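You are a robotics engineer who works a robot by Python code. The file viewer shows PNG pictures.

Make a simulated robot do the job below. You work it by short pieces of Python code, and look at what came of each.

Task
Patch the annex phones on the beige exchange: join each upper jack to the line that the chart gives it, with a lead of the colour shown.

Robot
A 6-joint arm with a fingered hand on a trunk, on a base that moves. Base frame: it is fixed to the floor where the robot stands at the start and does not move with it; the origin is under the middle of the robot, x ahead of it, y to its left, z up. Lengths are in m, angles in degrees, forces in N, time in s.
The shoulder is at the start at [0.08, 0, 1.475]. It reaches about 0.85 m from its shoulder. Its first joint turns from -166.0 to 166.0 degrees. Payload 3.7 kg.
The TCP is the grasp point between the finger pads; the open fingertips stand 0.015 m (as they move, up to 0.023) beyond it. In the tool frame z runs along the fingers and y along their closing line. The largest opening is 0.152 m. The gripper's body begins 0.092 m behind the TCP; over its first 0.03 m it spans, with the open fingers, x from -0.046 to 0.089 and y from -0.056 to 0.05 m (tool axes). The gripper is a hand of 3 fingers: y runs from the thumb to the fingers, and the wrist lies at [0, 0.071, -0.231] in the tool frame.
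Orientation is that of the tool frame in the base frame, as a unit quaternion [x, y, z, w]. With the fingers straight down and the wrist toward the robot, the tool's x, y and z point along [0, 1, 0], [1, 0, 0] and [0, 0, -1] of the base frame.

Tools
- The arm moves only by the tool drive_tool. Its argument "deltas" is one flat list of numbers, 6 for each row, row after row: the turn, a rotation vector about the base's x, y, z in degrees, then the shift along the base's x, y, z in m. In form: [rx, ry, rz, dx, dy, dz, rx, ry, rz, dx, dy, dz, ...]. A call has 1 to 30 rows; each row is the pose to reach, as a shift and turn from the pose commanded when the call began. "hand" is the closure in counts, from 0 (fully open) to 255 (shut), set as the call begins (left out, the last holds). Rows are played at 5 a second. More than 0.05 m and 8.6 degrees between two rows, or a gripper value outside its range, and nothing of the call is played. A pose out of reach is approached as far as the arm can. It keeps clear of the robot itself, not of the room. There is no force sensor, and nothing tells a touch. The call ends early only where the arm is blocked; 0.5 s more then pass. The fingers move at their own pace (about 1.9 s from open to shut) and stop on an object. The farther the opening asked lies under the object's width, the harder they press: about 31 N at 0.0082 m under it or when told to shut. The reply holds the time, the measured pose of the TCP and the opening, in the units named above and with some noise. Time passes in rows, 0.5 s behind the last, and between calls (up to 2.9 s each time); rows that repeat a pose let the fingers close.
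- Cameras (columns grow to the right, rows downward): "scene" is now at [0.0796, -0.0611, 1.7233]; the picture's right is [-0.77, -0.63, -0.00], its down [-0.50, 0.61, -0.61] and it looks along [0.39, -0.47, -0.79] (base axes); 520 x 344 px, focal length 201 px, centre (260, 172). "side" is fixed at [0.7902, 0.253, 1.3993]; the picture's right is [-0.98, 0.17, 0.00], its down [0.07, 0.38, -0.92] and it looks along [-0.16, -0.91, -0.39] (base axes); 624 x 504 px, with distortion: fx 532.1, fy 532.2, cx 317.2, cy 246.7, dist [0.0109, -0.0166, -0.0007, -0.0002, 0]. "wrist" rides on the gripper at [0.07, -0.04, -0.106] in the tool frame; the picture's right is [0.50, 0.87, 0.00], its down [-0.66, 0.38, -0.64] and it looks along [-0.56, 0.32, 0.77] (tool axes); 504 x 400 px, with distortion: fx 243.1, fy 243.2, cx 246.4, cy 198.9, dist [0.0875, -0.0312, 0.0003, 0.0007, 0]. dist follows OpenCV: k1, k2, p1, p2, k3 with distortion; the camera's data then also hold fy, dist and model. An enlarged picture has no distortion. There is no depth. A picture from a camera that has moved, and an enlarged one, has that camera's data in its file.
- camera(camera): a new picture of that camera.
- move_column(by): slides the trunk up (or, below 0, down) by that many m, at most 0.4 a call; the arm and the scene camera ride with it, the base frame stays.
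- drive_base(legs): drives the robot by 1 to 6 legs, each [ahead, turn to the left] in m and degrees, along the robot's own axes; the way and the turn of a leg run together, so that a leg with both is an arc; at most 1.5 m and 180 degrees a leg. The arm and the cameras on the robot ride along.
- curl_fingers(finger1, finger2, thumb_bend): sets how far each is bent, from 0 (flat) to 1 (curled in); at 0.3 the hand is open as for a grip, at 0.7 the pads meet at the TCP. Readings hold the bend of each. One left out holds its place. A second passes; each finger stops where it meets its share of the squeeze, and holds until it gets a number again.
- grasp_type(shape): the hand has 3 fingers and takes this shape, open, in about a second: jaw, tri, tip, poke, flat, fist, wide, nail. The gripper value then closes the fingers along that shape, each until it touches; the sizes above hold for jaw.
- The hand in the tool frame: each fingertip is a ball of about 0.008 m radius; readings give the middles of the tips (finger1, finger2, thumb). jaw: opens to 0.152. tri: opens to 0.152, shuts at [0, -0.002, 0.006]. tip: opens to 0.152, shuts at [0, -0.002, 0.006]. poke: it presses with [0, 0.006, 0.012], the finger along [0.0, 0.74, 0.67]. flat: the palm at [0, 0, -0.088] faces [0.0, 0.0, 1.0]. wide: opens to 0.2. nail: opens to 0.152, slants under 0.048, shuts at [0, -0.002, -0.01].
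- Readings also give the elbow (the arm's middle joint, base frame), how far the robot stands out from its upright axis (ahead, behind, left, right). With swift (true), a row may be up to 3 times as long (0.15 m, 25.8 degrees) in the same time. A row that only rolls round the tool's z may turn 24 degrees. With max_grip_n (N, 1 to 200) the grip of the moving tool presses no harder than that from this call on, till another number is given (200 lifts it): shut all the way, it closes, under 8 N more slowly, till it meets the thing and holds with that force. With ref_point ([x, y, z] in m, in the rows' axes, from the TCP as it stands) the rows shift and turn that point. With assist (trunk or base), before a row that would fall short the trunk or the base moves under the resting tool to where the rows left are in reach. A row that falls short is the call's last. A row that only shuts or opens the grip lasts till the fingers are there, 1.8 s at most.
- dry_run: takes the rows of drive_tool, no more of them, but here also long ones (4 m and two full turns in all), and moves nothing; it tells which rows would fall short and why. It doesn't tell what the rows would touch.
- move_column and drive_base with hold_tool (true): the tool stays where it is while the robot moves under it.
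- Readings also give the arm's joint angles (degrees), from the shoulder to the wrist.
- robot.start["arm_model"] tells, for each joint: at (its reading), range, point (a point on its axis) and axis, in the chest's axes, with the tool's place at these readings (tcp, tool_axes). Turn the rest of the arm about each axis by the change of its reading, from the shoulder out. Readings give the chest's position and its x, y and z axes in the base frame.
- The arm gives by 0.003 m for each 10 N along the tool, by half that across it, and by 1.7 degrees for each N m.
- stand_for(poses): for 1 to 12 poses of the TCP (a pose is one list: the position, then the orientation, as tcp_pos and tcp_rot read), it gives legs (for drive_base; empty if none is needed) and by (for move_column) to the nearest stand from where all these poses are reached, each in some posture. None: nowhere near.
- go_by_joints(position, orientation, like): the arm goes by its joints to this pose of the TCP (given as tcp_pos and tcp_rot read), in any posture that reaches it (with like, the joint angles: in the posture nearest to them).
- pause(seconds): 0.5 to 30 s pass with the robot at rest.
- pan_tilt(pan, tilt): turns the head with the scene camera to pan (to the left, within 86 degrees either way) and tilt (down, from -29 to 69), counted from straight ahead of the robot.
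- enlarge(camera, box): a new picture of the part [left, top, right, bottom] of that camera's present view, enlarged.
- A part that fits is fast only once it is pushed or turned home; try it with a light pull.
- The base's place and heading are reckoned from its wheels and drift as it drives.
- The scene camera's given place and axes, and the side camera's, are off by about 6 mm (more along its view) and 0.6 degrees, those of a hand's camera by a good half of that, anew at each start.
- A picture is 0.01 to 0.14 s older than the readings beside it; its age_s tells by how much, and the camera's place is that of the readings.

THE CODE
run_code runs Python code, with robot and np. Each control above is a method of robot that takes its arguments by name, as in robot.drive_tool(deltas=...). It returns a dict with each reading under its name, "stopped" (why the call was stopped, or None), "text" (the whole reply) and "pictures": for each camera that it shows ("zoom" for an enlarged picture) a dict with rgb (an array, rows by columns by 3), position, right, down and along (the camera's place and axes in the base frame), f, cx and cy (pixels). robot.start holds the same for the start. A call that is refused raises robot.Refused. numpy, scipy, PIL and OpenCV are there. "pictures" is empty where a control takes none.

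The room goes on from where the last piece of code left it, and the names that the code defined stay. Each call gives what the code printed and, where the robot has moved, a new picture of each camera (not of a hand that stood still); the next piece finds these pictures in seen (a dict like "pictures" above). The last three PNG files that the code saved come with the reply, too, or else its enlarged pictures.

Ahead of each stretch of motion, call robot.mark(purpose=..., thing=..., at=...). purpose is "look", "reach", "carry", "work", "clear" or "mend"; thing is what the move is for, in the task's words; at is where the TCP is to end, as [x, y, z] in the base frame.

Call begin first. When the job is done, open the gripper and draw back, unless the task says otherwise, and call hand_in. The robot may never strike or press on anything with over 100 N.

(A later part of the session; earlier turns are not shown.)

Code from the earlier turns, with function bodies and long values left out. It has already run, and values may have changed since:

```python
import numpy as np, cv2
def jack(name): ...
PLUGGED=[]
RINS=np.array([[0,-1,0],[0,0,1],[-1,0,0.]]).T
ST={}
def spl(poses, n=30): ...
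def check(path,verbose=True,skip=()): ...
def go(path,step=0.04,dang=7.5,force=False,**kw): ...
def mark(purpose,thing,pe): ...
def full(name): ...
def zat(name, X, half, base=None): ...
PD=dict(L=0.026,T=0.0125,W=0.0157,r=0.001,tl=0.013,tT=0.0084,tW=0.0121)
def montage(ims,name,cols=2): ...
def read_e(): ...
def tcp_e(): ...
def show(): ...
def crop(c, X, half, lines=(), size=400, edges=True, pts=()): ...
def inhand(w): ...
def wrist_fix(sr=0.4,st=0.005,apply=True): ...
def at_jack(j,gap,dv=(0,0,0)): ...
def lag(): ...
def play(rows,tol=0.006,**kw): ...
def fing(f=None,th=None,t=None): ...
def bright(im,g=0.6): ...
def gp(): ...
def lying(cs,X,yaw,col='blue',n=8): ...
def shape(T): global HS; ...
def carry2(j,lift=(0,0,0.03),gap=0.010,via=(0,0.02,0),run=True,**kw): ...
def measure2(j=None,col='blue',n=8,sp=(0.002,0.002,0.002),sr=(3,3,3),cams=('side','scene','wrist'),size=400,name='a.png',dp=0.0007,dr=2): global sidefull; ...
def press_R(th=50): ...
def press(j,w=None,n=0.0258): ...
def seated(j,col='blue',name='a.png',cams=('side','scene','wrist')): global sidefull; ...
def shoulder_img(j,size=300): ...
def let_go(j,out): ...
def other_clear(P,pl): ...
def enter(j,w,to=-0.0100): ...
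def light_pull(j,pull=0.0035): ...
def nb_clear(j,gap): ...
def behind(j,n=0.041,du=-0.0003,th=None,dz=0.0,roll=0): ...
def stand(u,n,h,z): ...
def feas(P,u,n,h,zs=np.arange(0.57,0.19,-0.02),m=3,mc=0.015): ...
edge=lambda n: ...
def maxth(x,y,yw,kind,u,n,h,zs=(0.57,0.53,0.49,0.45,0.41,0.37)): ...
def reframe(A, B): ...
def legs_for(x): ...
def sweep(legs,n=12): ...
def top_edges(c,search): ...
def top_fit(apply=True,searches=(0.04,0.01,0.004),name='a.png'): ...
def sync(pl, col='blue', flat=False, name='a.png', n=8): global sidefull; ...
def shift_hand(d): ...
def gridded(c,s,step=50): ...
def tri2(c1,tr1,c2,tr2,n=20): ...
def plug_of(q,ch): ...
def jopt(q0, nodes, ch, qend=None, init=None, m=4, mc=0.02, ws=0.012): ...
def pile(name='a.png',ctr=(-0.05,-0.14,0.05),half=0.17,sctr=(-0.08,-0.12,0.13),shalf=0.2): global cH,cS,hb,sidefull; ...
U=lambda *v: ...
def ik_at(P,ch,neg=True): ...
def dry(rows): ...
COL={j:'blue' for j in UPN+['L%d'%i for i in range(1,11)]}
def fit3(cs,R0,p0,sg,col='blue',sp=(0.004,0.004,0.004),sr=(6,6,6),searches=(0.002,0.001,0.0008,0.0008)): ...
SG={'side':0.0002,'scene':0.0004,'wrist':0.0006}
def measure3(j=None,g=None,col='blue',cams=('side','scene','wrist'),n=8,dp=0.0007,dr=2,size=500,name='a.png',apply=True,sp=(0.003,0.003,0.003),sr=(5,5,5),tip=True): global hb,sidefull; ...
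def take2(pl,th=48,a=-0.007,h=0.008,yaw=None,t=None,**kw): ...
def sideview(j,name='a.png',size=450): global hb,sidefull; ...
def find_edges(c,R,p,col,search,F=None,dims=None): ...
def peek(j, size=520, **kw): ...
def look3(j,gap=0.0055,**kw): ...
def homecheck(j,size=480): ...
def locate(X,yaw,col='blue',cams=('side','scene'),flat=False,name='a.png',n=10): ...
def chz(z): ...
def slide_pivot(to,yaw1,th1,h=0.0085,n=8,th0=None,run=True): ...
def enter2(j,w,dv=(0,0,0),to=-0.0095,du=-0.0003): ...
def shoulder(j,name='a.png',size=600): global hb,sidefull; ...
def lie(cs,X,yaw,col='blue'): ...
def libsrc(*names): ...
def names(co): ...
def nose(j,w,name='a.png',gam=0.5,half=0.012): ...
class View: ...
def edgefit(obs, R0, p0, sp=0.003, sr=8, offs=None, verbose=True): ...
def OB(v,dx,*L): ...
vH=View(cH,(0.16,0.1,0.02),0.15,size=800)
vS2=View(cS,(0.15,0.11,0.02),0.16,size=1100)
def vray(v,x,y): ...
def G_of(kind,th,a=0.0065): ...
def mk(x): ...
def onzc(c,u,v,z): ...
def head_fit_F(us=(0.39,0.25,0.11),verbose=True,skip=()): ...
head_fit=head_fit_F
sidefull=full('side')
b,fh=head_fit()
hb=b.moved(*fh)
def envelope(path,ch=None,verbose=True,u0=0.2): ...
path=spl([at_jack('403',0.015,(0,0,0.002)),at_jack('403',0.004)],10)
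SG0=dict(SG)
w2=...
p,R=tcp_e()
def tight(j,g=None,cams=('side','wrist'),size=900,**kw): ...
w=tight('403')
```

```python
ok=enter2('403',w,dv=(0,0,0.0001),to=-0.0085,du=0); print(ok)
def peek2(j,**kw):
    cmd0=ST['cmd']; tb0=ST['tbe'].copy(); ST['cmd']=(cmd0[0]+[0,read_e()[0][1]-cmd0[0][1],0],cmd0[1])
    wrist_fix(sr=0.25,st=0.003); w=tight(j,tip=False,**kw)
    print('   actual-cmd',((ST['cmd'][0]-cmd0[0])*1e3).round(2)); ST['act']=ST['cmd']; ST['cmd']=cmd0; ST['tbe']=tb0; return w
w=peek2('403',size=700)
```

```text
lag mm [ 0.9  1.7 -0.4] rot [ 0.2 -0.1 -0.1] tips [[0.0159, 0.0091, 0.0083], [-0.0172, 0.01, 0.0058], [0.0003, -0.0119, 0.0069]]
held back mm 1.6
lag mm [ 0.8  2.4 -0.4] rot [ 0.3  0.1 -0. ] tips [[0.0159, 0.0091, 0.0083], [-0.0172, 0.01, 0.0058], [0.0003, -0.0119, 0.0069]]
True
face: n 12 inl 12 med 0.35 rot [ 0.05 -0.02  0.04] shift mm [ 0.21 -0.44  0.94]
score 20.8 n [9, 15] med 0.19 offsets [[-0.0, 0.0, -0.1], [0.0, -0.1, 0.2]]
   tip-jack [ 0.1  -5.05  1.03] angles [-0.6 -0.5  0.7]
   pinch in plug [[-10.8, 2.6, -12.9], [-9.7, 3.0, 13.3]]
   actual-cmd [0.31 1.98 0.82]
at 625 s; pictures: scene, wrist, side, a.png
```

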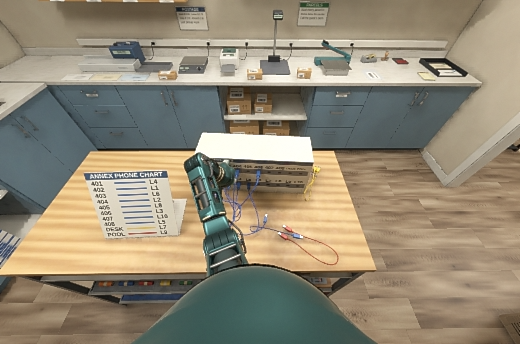

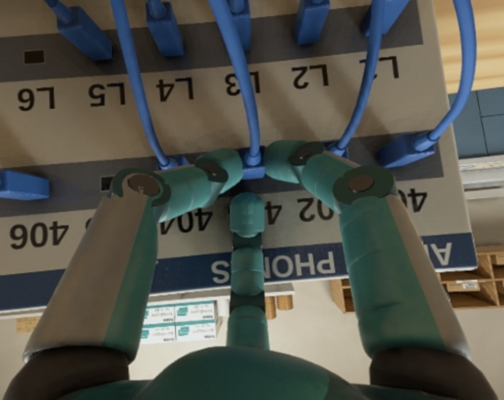

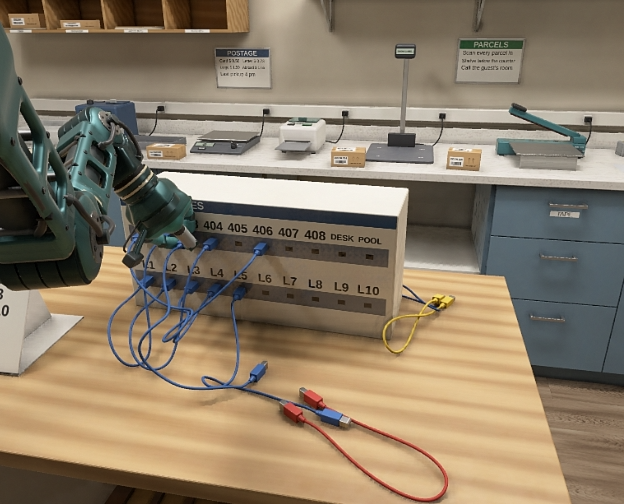

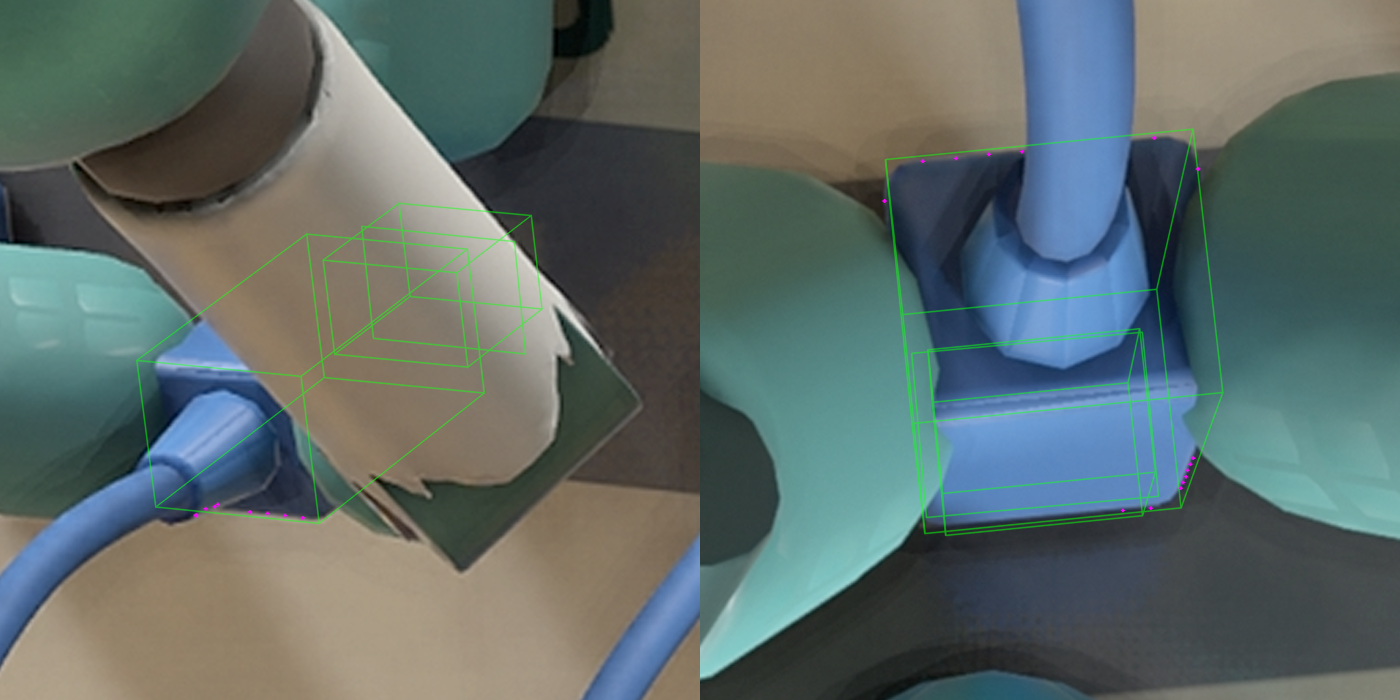

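```python
p,R=tcp_e(); play([(p+[-0.0001,-0.003,-0.0004],R),(p+[-0.0002,-0.0055,-0.0007],R),(p+[-0.0002,-0.0075,-0.0008],R)],tol=0.012); lag()
w=peek2('403',size=700)
```

```text
lag mm [-0.2  5.8  2.2] rot [ 0.1  0.1 -0. ] tips [[0.0159, 0.0091, 0.0083], [-0.0155, 0.0087, 0.0062], [0.0003, -0.0119, 0.0069]]
face: n 12 inl 12 med 0.24 rot [-0.03  0.    0.05] shift mm [-0.08  1.52  1.78]
score 17.2 n [9, 12] med 0.23 offsets [[-0.0, 0.0, -0.1], [0.0, -0.1, 0.2]]
   tip-jack [-0.01 -7.27  1.1 ] angles [-1.5 -0.3  0.7]
   pinch in plug [[-10.8, 2.9, -12.6], [-9.8, 3.0, 13.6]]
   actual-cmd [0.03 7.32 1.84]
at 626 s; pictures: scene, wrist, side, a.png
```

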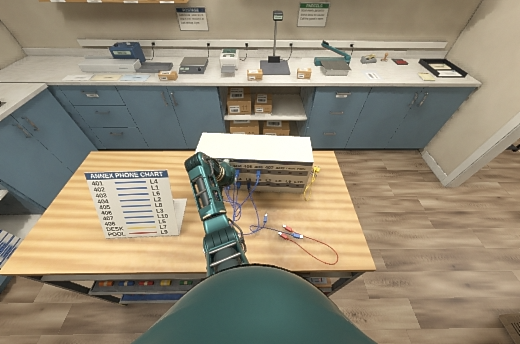

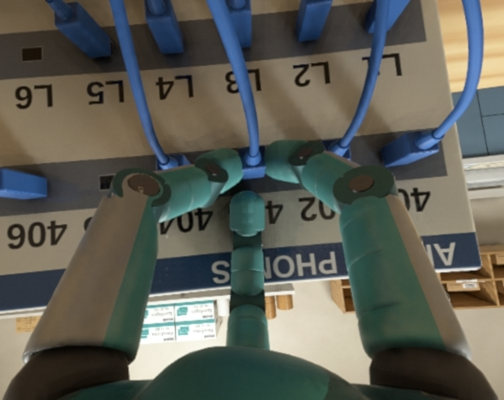

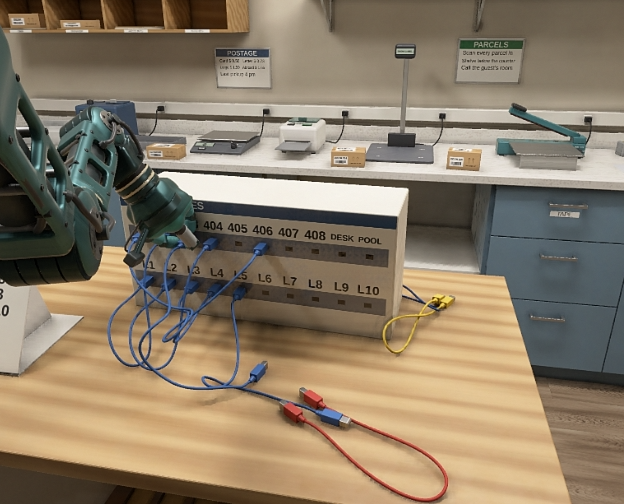

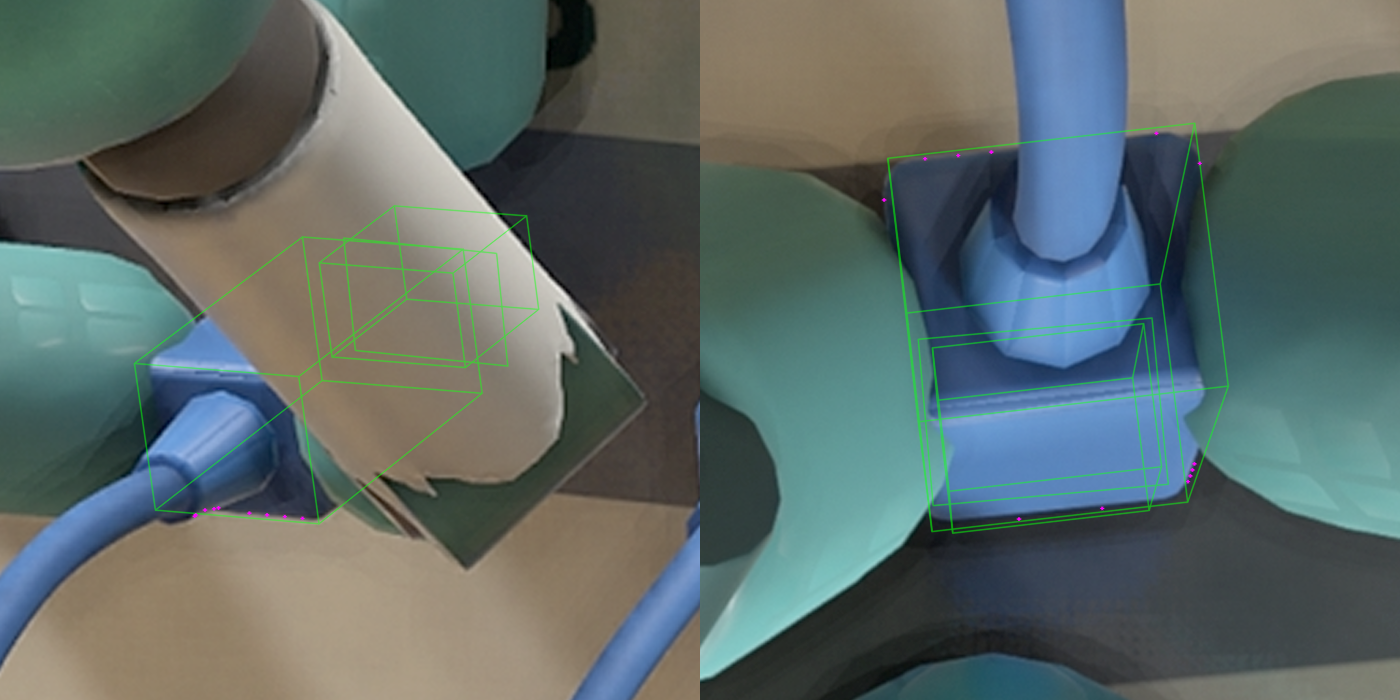

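```python
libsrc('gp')
p,R=tcp_e(); l=0.0073; play([(p+[0,l-0.001,0.0012],R)]); fing(f=0.612,th=0.665)
ST['cmd']=read_e(); wrist_fix(sr=0.4,st=0.004); p,R=tcp_e()
a_=p+R@gp(); b_=jack('403')+[0,0.041,0.0003]; print('back',((b_-a_)*1e3).round(1)); d_=b_-a_
rows=[(p+d_*[0.3,0.55,0.3],R),(p+d_,R)]; check(rows); play(rows); lag()
wrist_fix(sr=0.3,st=0.003); w=look3('403',gap=0.004,cams=('side','wrist'),size=700)
```

```text
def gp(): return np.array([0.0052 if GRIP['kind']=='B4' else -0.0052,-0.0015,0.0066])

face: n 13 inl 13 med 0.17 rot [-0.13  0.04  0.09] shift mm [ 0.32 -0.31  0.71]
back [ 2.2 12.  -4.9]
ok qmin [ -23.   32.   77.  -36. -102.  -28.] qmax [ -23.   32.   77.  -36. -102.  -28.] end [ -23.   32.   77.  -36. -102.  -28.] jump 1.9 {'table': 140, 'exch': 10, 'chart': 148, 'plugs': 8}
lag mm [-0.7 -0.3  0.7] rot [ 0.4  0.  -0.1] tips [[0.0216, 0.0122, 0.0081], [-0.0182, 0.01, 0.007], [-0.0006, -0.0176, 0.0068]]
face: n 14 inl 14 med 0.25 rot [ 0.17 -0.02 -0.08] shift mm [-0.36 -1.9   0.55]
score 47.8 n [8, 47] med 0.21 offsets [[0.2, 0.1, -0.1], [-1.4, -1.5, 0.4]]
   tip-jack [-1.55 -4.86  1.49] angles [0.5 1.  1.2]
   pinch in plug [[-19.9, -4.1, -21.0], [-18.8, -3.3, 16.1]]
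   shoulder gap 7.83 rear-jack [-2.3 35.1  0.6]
at 629 s; pictures: scene, wrist, side, a.png
```

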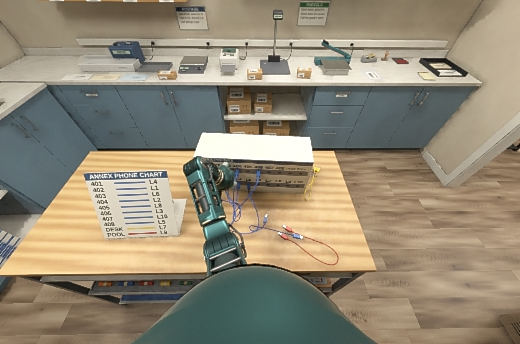

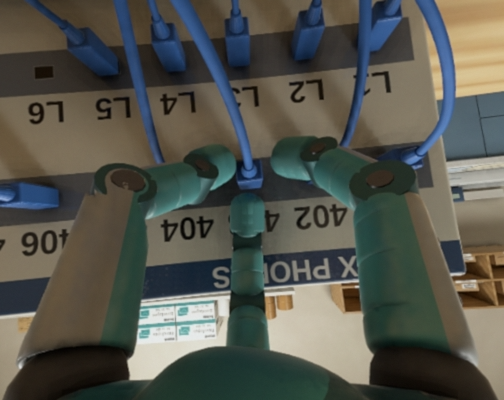

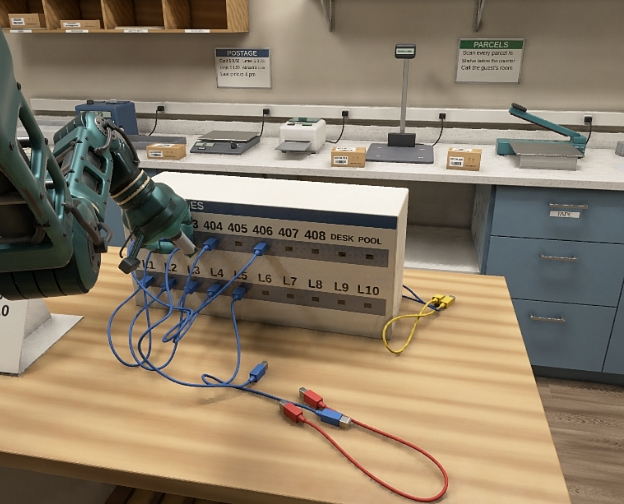

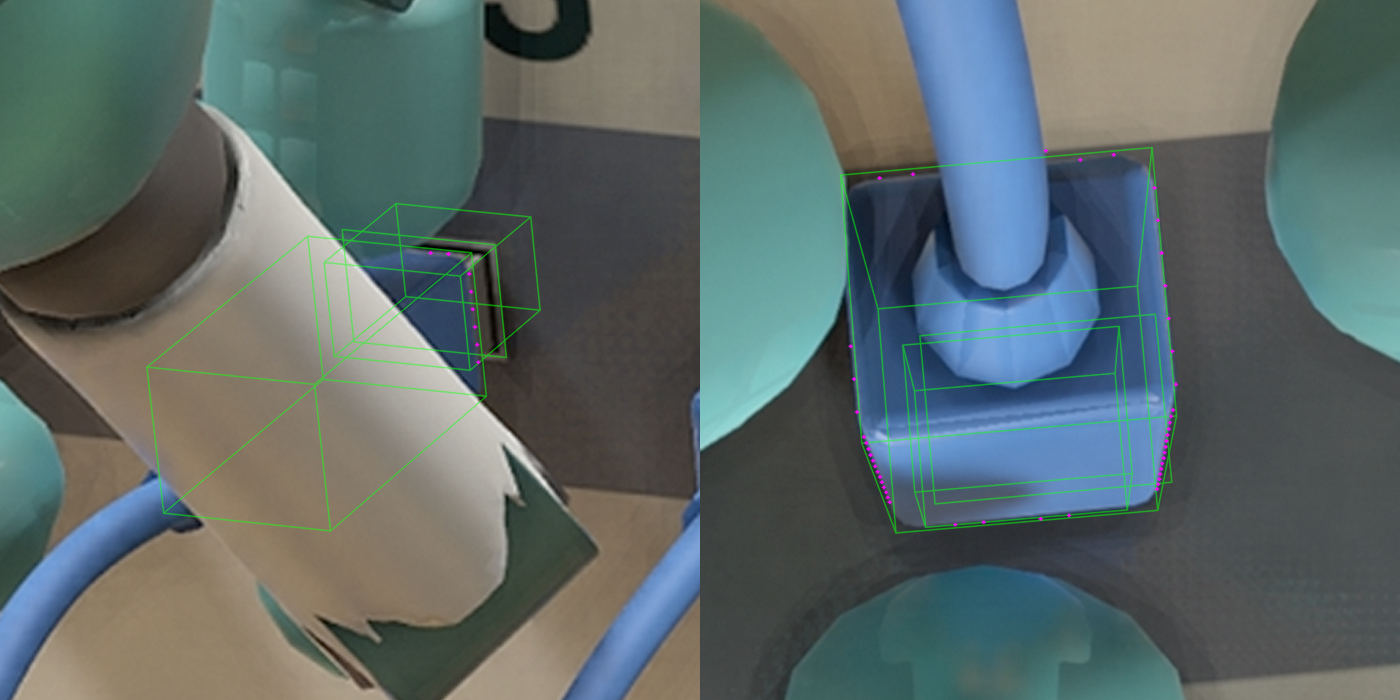

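```python
def look4(j,gap=0.005,cams=('side','wrist'),size=700,**kw):
    wrist_fix(sr=0.25,st=0.003); SG0=dict(SG); SG['wrist']=0.00015; SG['side']=0.0001
    try: w=measure3(j,(RINS,jack(j)+[0,PD['L']/2+gap,0]),col=COL[j],cams=cams,dr=1.0,dp=0.0005,n=6,sp=(0.003,0.0004,0.0004),sr=(1.5,2,2),tip=False,size=size,apply=False,**kw)
    finally: SG.update(SG0)
    print('   shoulder gap',round(1e3*(w[1][1]-PD['L']/2),2),'rear-jack',((w[1]-w[0][:,0]*PD['L']/2-jack(j))*1e3).round(1)); return w
w=look4('403'); p,R=tcp_e(); print('gp-jack',((p+R@gp()-jack('403'))*1e3).round(1))
```

```text
face: n 14 inl 14 med 0.22 rot [0.08 0.   0.02] shift mm [ 1.34  1.41 -0.21]
score 35.7 n [8, 49] med 0.87 offsets [[0.2, 0.1, -0.0], [-0.4, -0.3, 0.1]]
   tip-jack [-0.72 -6.52  1.  ] angles [0.2 0.4 1.9]
   pinch in plug [[-23.2, -3.3, -21.1], [-21.8, -2.6, 16.0]]
   shoulder gap 6.17 rear-jack [-1.  33.5 -0.3]
gp-jack [-0.5 39.1  0.5]
at 629 s; pictures: a.png
```

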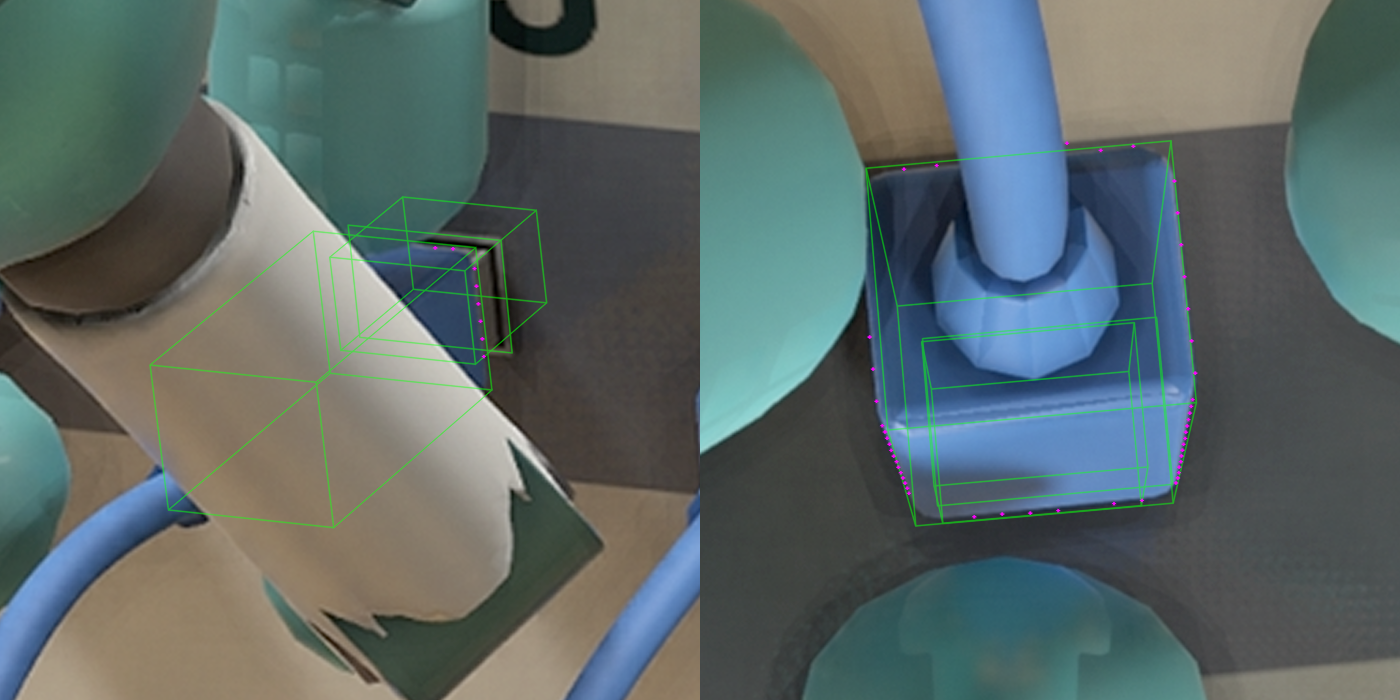

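```python
def press_top(j,n=0.0258,du=0.0,dz0=0.0003,dz1=-0.0015):
    p,R=tcp_e(); e=jack(j)-(p+R@gp()); d=-e[1]-n; u_1=e[0]+du
    rows=[(p+[u_1*0.5,-0.3*d,e[2]+dz0],R),(p+[u_1,-0.6*d,e[2]+0.5*(dz0+dz1)],R),(p+[u_1,-0.85*d,e[2]+dz1],R),(p+[u_1,-d,e[2]+dz1],R),(p+[u_1,-d,e[2]+dz1-0.0005],R)]
    if not check(rows)[0]: raise RuntimeError('press out of range')
    play(rows,tol=0.014); lag()
p,R=tcp_e(); play([(p+[-0.0002,0.0018,0],R)]); fing(f=0.74,th=0.70); lag()
press_top('403',du=-0.0003); shoulder('403')
```

```text
lag mm [ 0.9  0.7 -0.8] rot [ 0.3  0.  -0.1] tips [[0.0087, 0.0048, 0.0056], [-0.0182, 0.01, 0.007], [0.0004, -0.0101, 0.0053]]
ok qmin [ -23.   32.   73.  -36. -102.  -28.] qmax [ -23.   34.   76.  -35. -100.  -27.] end [ -23.   34.   73.  -35. -100.  -27.] jump 1.6 {'table': 142, 'exch': -1, 'chart': 142, 'plugs': 5}
lag mm [1.4 8.  1.8] rot [0.8 0.  0.1] tips [[0.0087, 0.0048, 0.0056], [-0.0182, 0.01, 0.007], [0.0, -0.011, 0.008]]
face: n 12 inl 12 med 0.14 rot [-0.37  0.03  0.07] shift mm [-0.14  1.28 -1.98]
wrist: shoulder gap 0.65 [0.7 0.6 1.1]
at 632 s; pictures: scene, wrist, side, a.png
```

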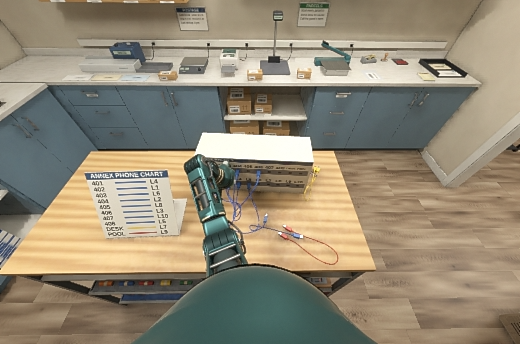

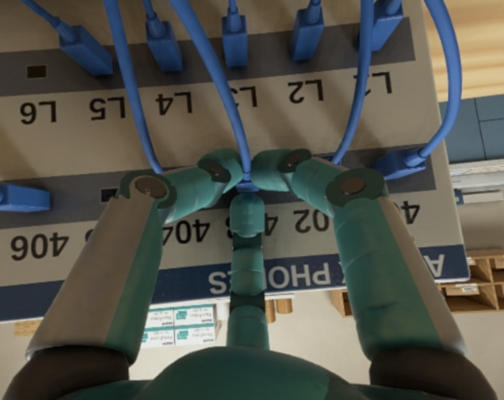

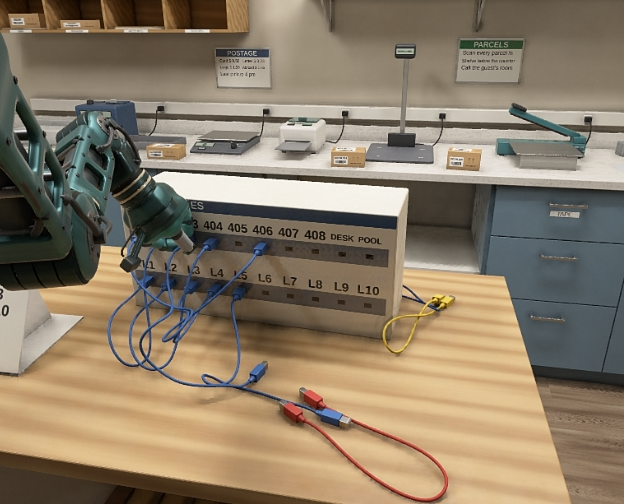

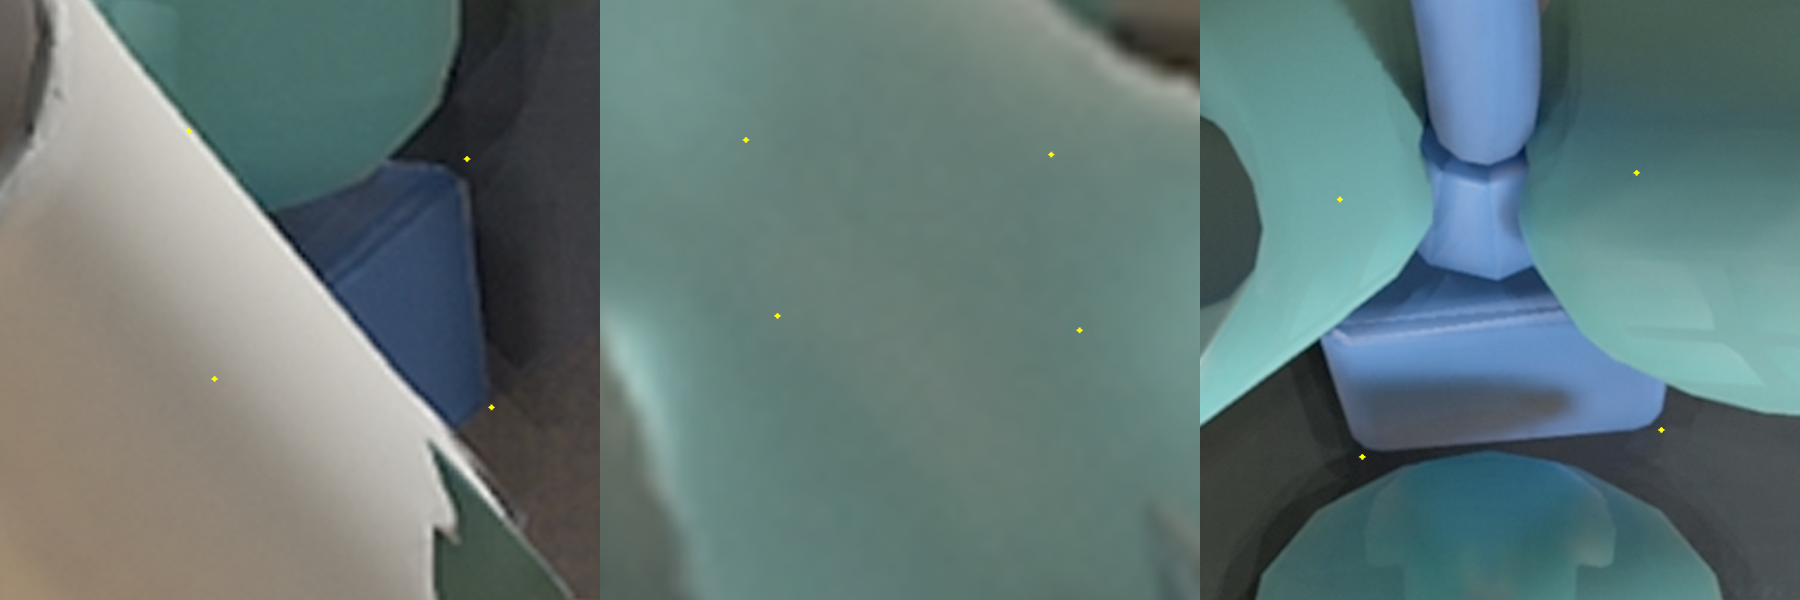

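```python
p,R=tcp_e(); ST['pressed']=(p.copy(),R); l=read_e()[0][1]-p[1]
play([(p+[0,0.6*l,0.0012],R),(p+[0,l+0.0026,0.002],R)],tol=0.012); lag(); shoulder('403')
```

```text
lag mm [ 0.6 -1.5  0.4] rot [ 0.3  0.1 -0.2] tips [[0.0087, 0.0048, 0.0056], [-0.0182, 0.01, 0.007], [0.0008, -0.0102, 0.0079]]
face: n 13 inl 13 med 0.16 rot [-0.2  -0.09  0.2 ] shift mm [-0.45  1.28 -1.01]
wrist: shoulder gap -0.05 [ 1.1  0.7 -0.2]
at 633 s; pictures: scene, wrist, side, a.png
```

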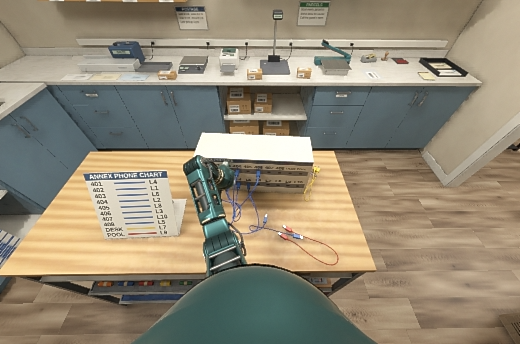

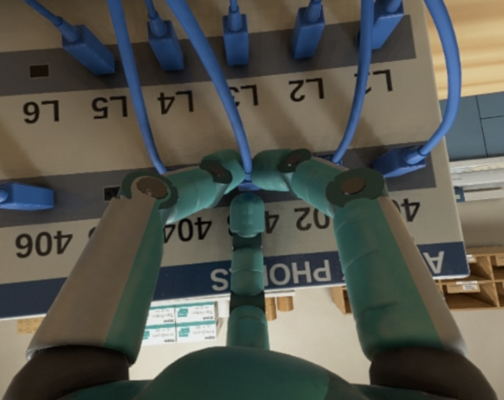

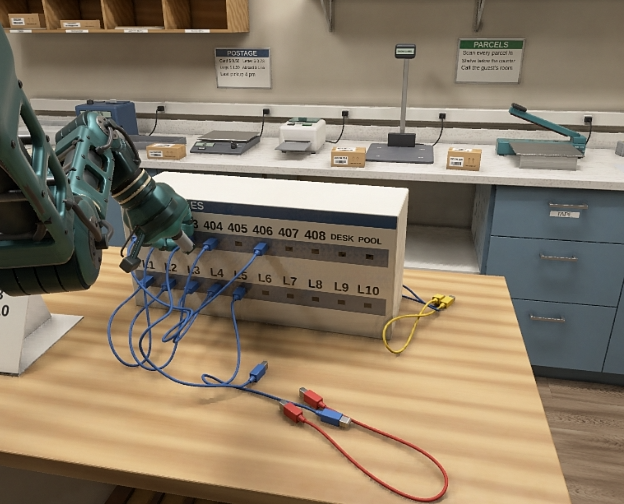

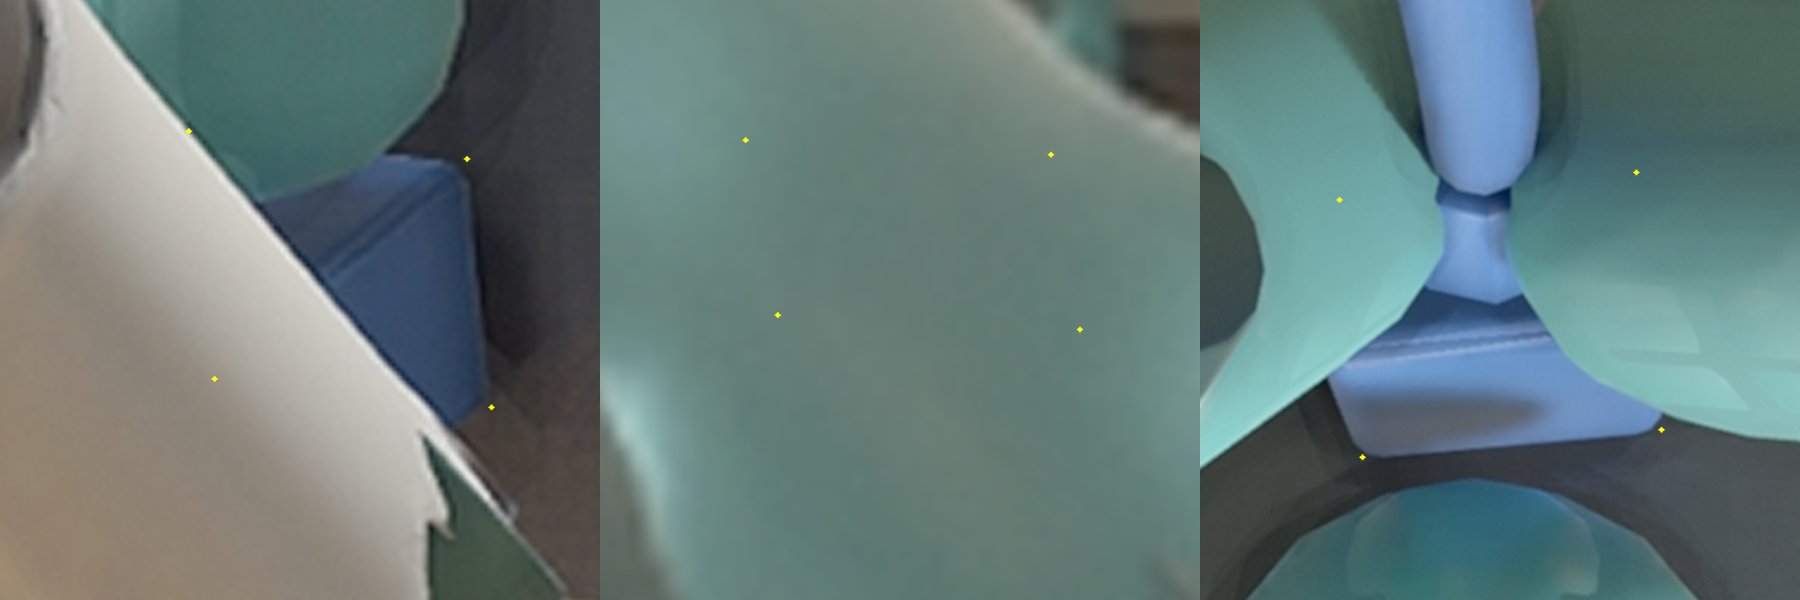

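```python
def shoulders(J,cam='side',base=None,name='a.png',size=450,half=0.012,cols=4):
    base=base or full(cam); ims=[]
    for j in J:
        X=jack(j)+[0,0.003,0]; c=zat(cam,X,0.03,base)
        if cam=='scene': c=c.moved(base.R,base.t)
        C=[jack(j)+[a*0.00715,0,b_*0.00625] for a,b_ in[(1,1),(1,-1),(-1,-1),(-1,1)]]
        im=bright(crop(c,X,half,size=size,edges=False,pts=C),0.6).copy(); cv2.putText(im,j,(8,28),0,0.9,(255,60,60),2); ims.append(im)
    montage(ims,name,cols=cols)
shoulders(['404','406','L4','L5'])
```

```text
at 633 s; pictures: a.png
```

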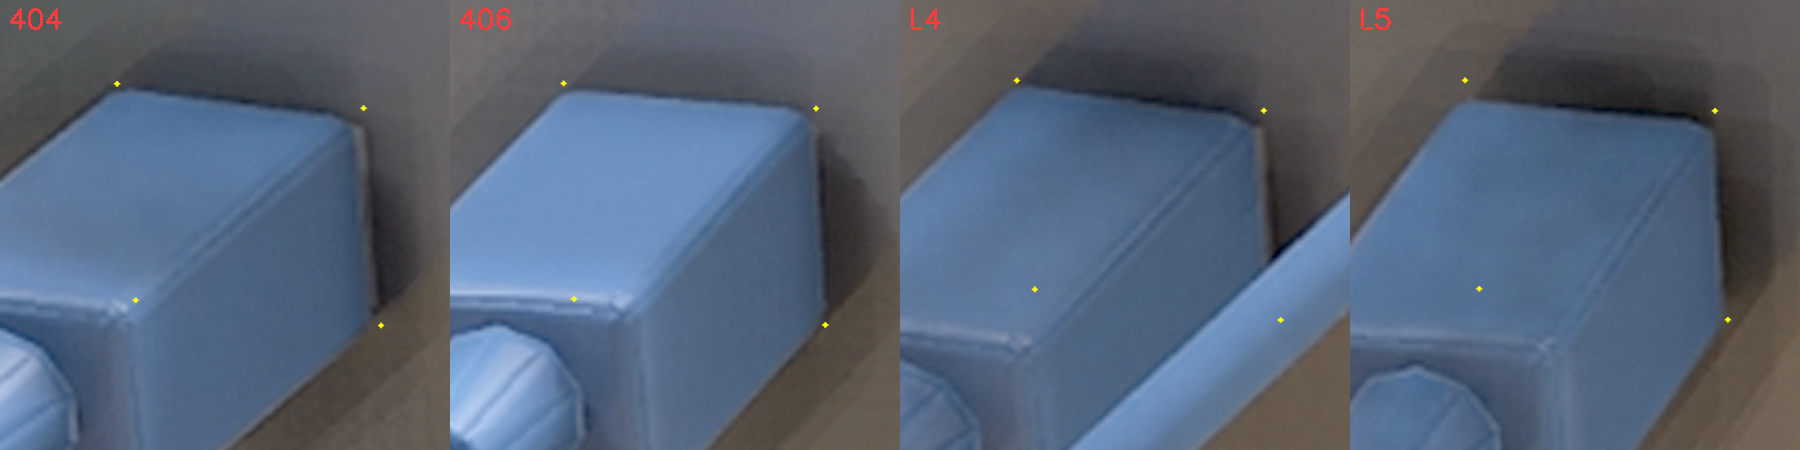

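```python
mark('clear',ST['what']+' in jack 403',tcp_e()[0]+[0,0.005,0.02])
fing(f=0.612,th=0.665); PLUGGED.append('403'); ST['cmd']=(np.r_[tcp_e()[0][0],read_e()[0][1],tcp_e()[0][2]],tcp_e()[1]); wrist_fix(sr=0.25,st=0.003)
p,R=tcp_e(); goal=jack('404')+[0,0.039,0.0003]-R@gp()
path=spl([(p+[0,0.005,0.014],R),(0.5*(p+goal)+[0,0.006,0.026],R),(goal+[0.001,0.003,0.016],R),(goal,R)],8); ok,best=check(path)
mark('work','blue lead in jack 404: press it home',goal-[0,0.01,0])
go(path,step=0.016); lag(); w=look4('404',gap=0.0007); p,R=tcp_e(); print('gp-jack',((p+R@gp()-jack('404'))*1e3).round(1))
```

```text
face: n 13 inl 13 med 0.19 rot [-0.02 -0.02  0.03] shift mm [ 1.04  1.2  -0.6 ]
ok qmin [ -24.   29.   77.  -36. -107.  -36.] qmax [ -18.   32.   86.  -35. -102.  -28.] end [ -18.   29.   83.  -35. -102.  -34.] jump 1.2 {'table': 141, 'exch': 10, 'chart': 144, 'plugs': -2}
ok qmin [ -24.   29.   77.  -36. -107.  -36.] qmax [ -18.   32.   86.  -35. -102.  -28.] end [ -18.   29.   83.  -35. -102.  -34.] jump 1.2 {'table': 141, 'exch': 10, 'chart': 144, 'plugs': -2}
lag mm [ 0.1 -1.  -0.2] rot [ 0.2  0.  -0.2] tips [[0.0213, 0.0137, 0.0062], [-0.0182, 0.01, 0.007], [-0.0002, -0.0151, 0.006]]
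face: n 13 inl 13 med 0.19 rot [-0.07  0.01 -0.06] shift mm [-0.16  0.7   0.19]
score 46.5 n [49] med 0.26 offsets [[0.0, 0.0, -0.0], [-0.1, -0.0, -0.1]]
   tip-jack [-0.48 -5.58  0.64] angles [ 1.2 -1.5 -0.1]
   pinch in plug [[-23.9, -2.7, -20.4], [-20.6, -2.1, 15.4]]
   shoulder gap 7.11 rear-jack [ 0.5 34.4  0.7]
gp-jack [-0.3 39.7  0.7]
at 636 s; pictures: scene, wrist, side, a.png
```

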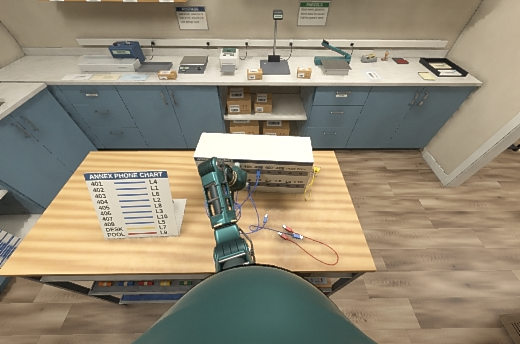

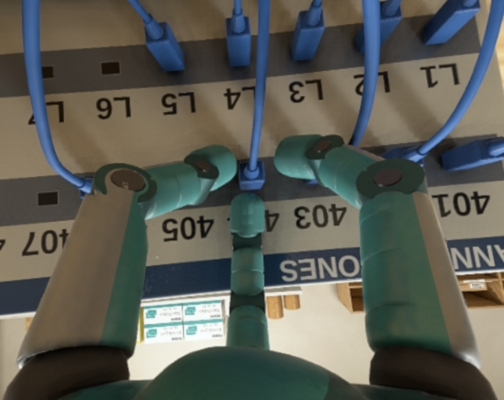

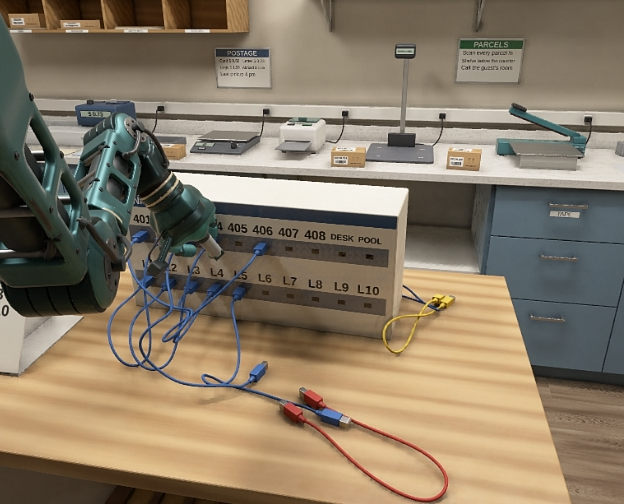

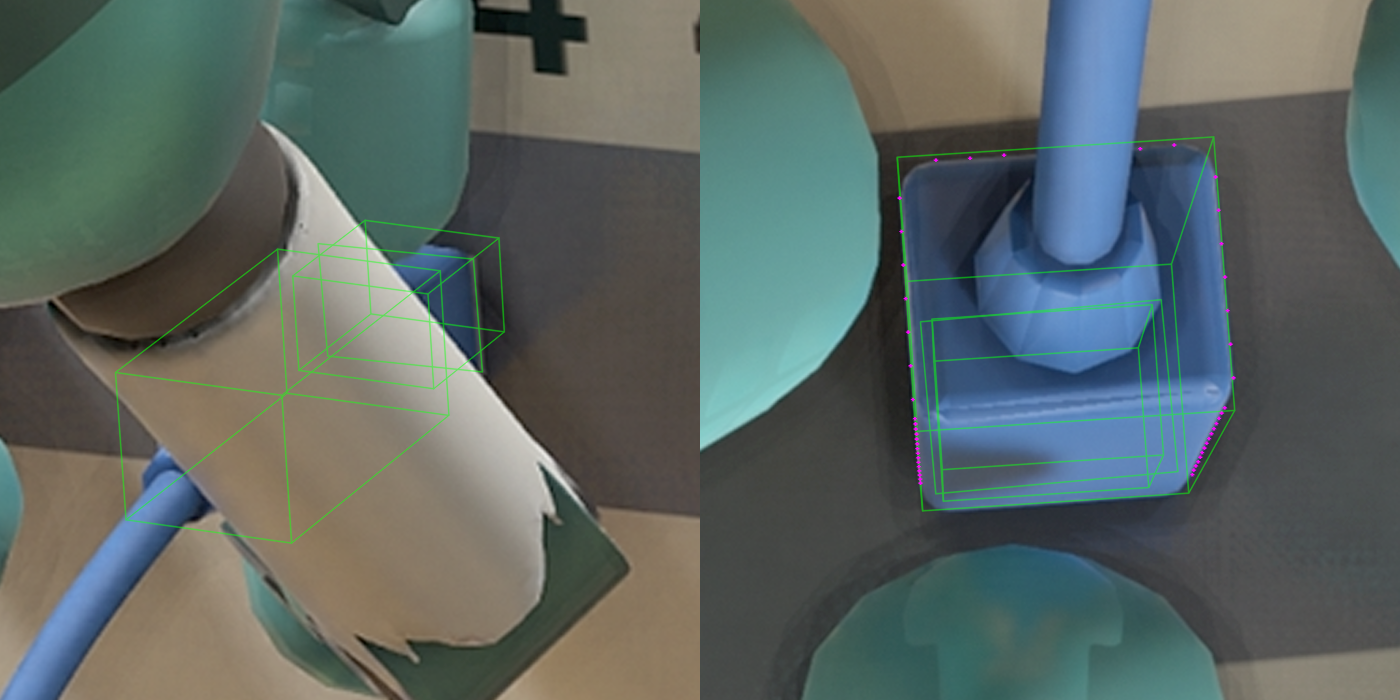

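```python
fing(f=0.74,th=0.70); lag(); press_top('404',du=-0.0005); shoulder('404')
```

```text
lag mm [0.7 1.1 1.4] rot [ 0.2  0.  -0. ] tips [[0.0062, 0.004, 0.0052], [-0.0182, 0.01, 0.007], [0.0003, -0.01, 0.0074]]
ok qmin [ -18.   29.   78.  -35. -101.  -34.] qmax [ -18.   31.   82.  -35. -100.  -33.] end [ -18.   31.   78.  -35. -100.  -33.] jump 1.5 {'table': 141, 'exch': -1, 'chart': 180, 'plugs': -12}
off target [0.0013 0.0148 0.0014] 1.26
Traceback (most recent call last):
  File "code372", line 1, in <module>
    fing(f=0.74,th=0.70); lag(); press_top('404',du=-0.0005); shoulder('404')
                                 ~~~~~~~~~^^^^^^^^^^^^^^^^^^
  File "code368", line 5, in press_top
    play(rows,tol=0.014); lag()
    ~~~~^^^^^^^^^^^^^^^^
  File "code70", line 15, in play
    if r['stopped'] or np.linalg.norm(err)>0.014: raise RuntimeError('off target')
                                                  ^^^^^^^^^^^^^^^^^^^^^^^^^^^^^^^^
RuntimeError: off target
at 639 s; pictures: scene, wrist, side
```

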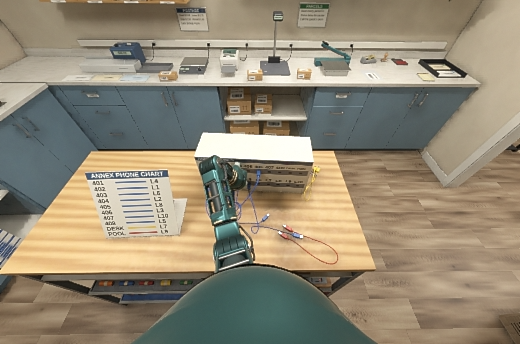

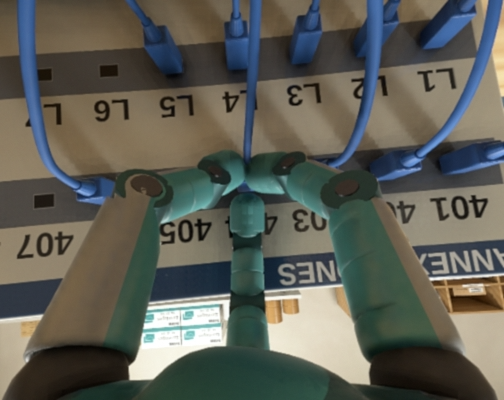

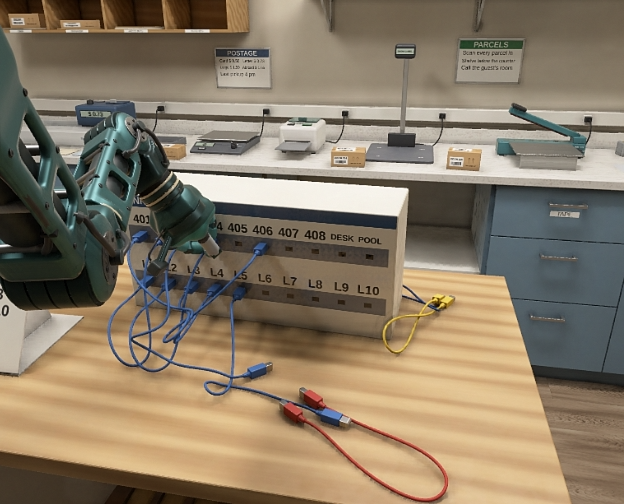

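```python
print(ST['r']['stopped']); p,R=tcp_e(); l=read_e()[0][1]-p[1]
play([(p+[0,0.6*l,0.001],R),(p+[0,l+0.001,0.002],R)],tol=0.012); lag(); shoulder('404')
```

```text
None
lag mm [ 1.9 -0.5  0.8] rot [ 0.2  0.  -0. ] tips [[0.0068, 0.0037, 0.0046], [-0.0182, 0.01, 0.007], [0.0005, -0.0099, 0.0072]]
face: n 11 inl 11 med 0.13 rot [-0.06 -0.06  0.06] shift mm [-1.08 -0.8   0.26]
at 640 s; pictures: scene, wrist, side, a.png
```

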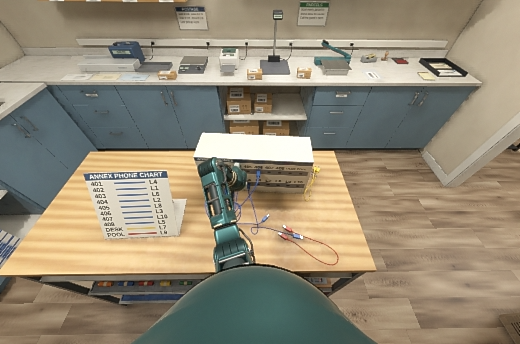

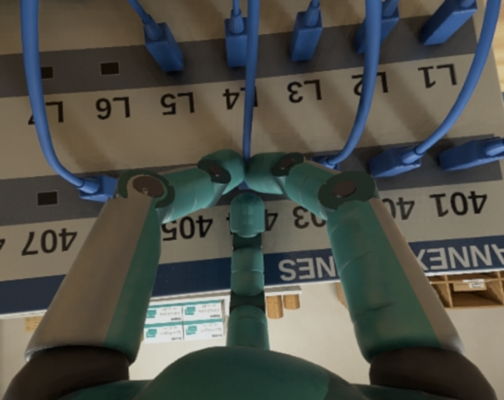

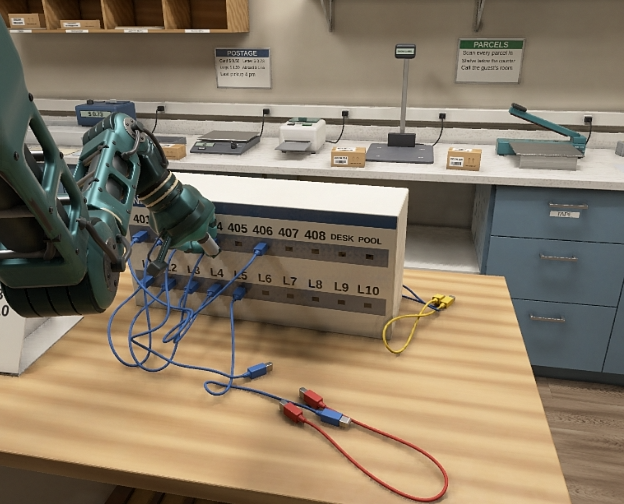

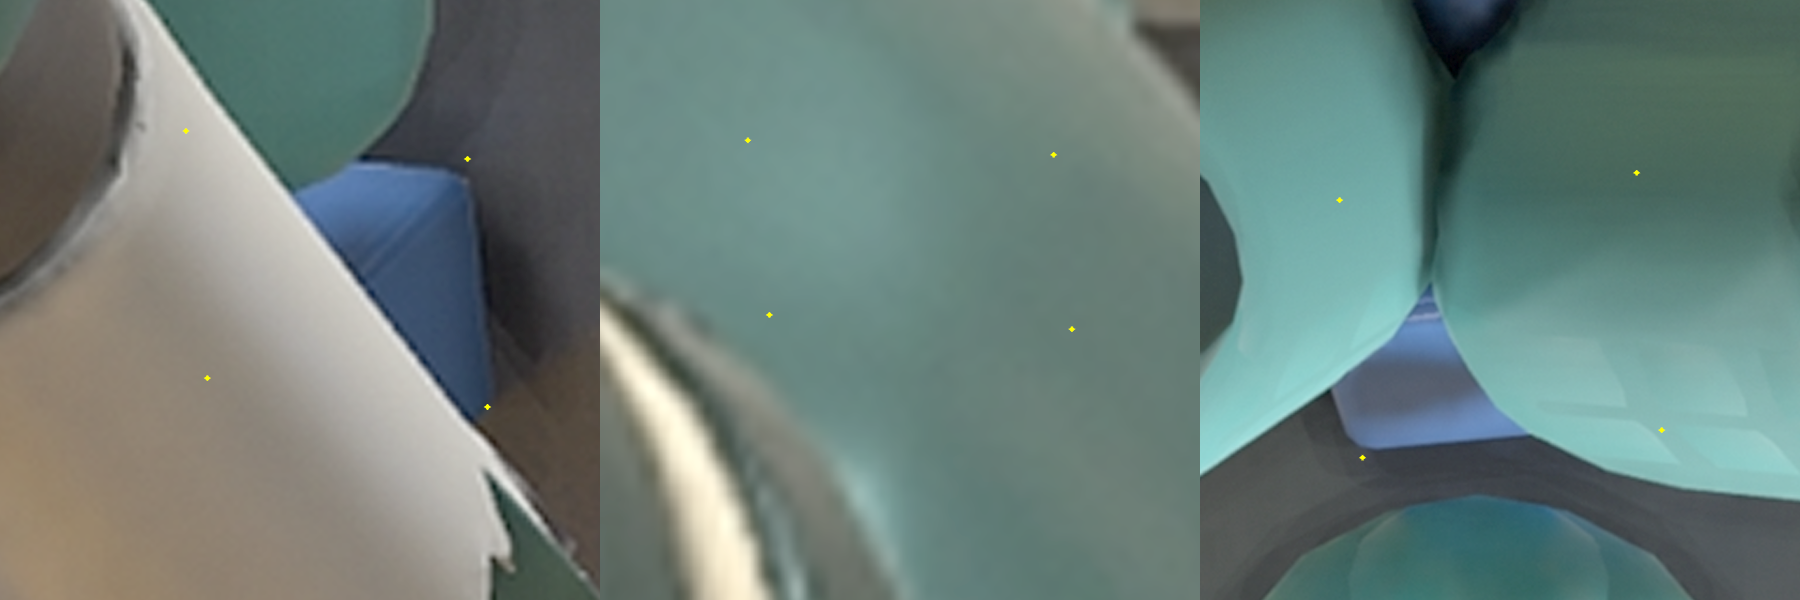

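```python
p,R=tcp_e(); mark('clear','blue lead in jack 404',p+[-0.03,0.05,0.07])
fing(f=0.60,th=0.66); ST['cmd']=(np.r_[p[0],read_e()[0][1],p[2]],R); p,R=tcp_e()
path=spl([(p+[0,0.005,0.014],R),(p+[-0.01,0.02,0.04],R),(p+[-0.09,0.06,0.075],R)],8); go(path,step=0.025); show()
b,fh=head_fit(); hb=b.moved(*fh); sidefull=full('side')
vH=View(zat('scene',(0.2,0.16,0.03),0.2,hb).moved(*fh),(0.2,0.16,0.03),0.19,900); vS2=View(zat('side',(0.2,0.16,0.04),0.17,sidefull),(0.2,0.16,0.04),0.17,900)
montage([vH.img(gam=0.85),vS2.img(gam=0.85)],'a.png')
```

```text
LIMIT qmin [ -19.   21.   85.  -38. -116.  -55.] qmax [  -8.   28.  114.  -35. -103.  -34.] end [  -8.   21.  114.  -37. -116.  -55.] jump 1.6 {'table': 147, 'exch': 16, 'chart': 188, 'plugs': 4}
Traceback (most recent call last):
  File "code374", line 3, in <module>
    path=spl([(p+[0,0.005,0.014],R),(p+[-0.01,0.02,0.04],R),(p+[-0.09,0.06,0.075],R)],8); go(path,step=0.025); show()
                                                                                          ~~^^^^^^^^^^^^^^^^^
RuntimeError: path not ok
at 641 s; pictures: scene, wrist, side
```

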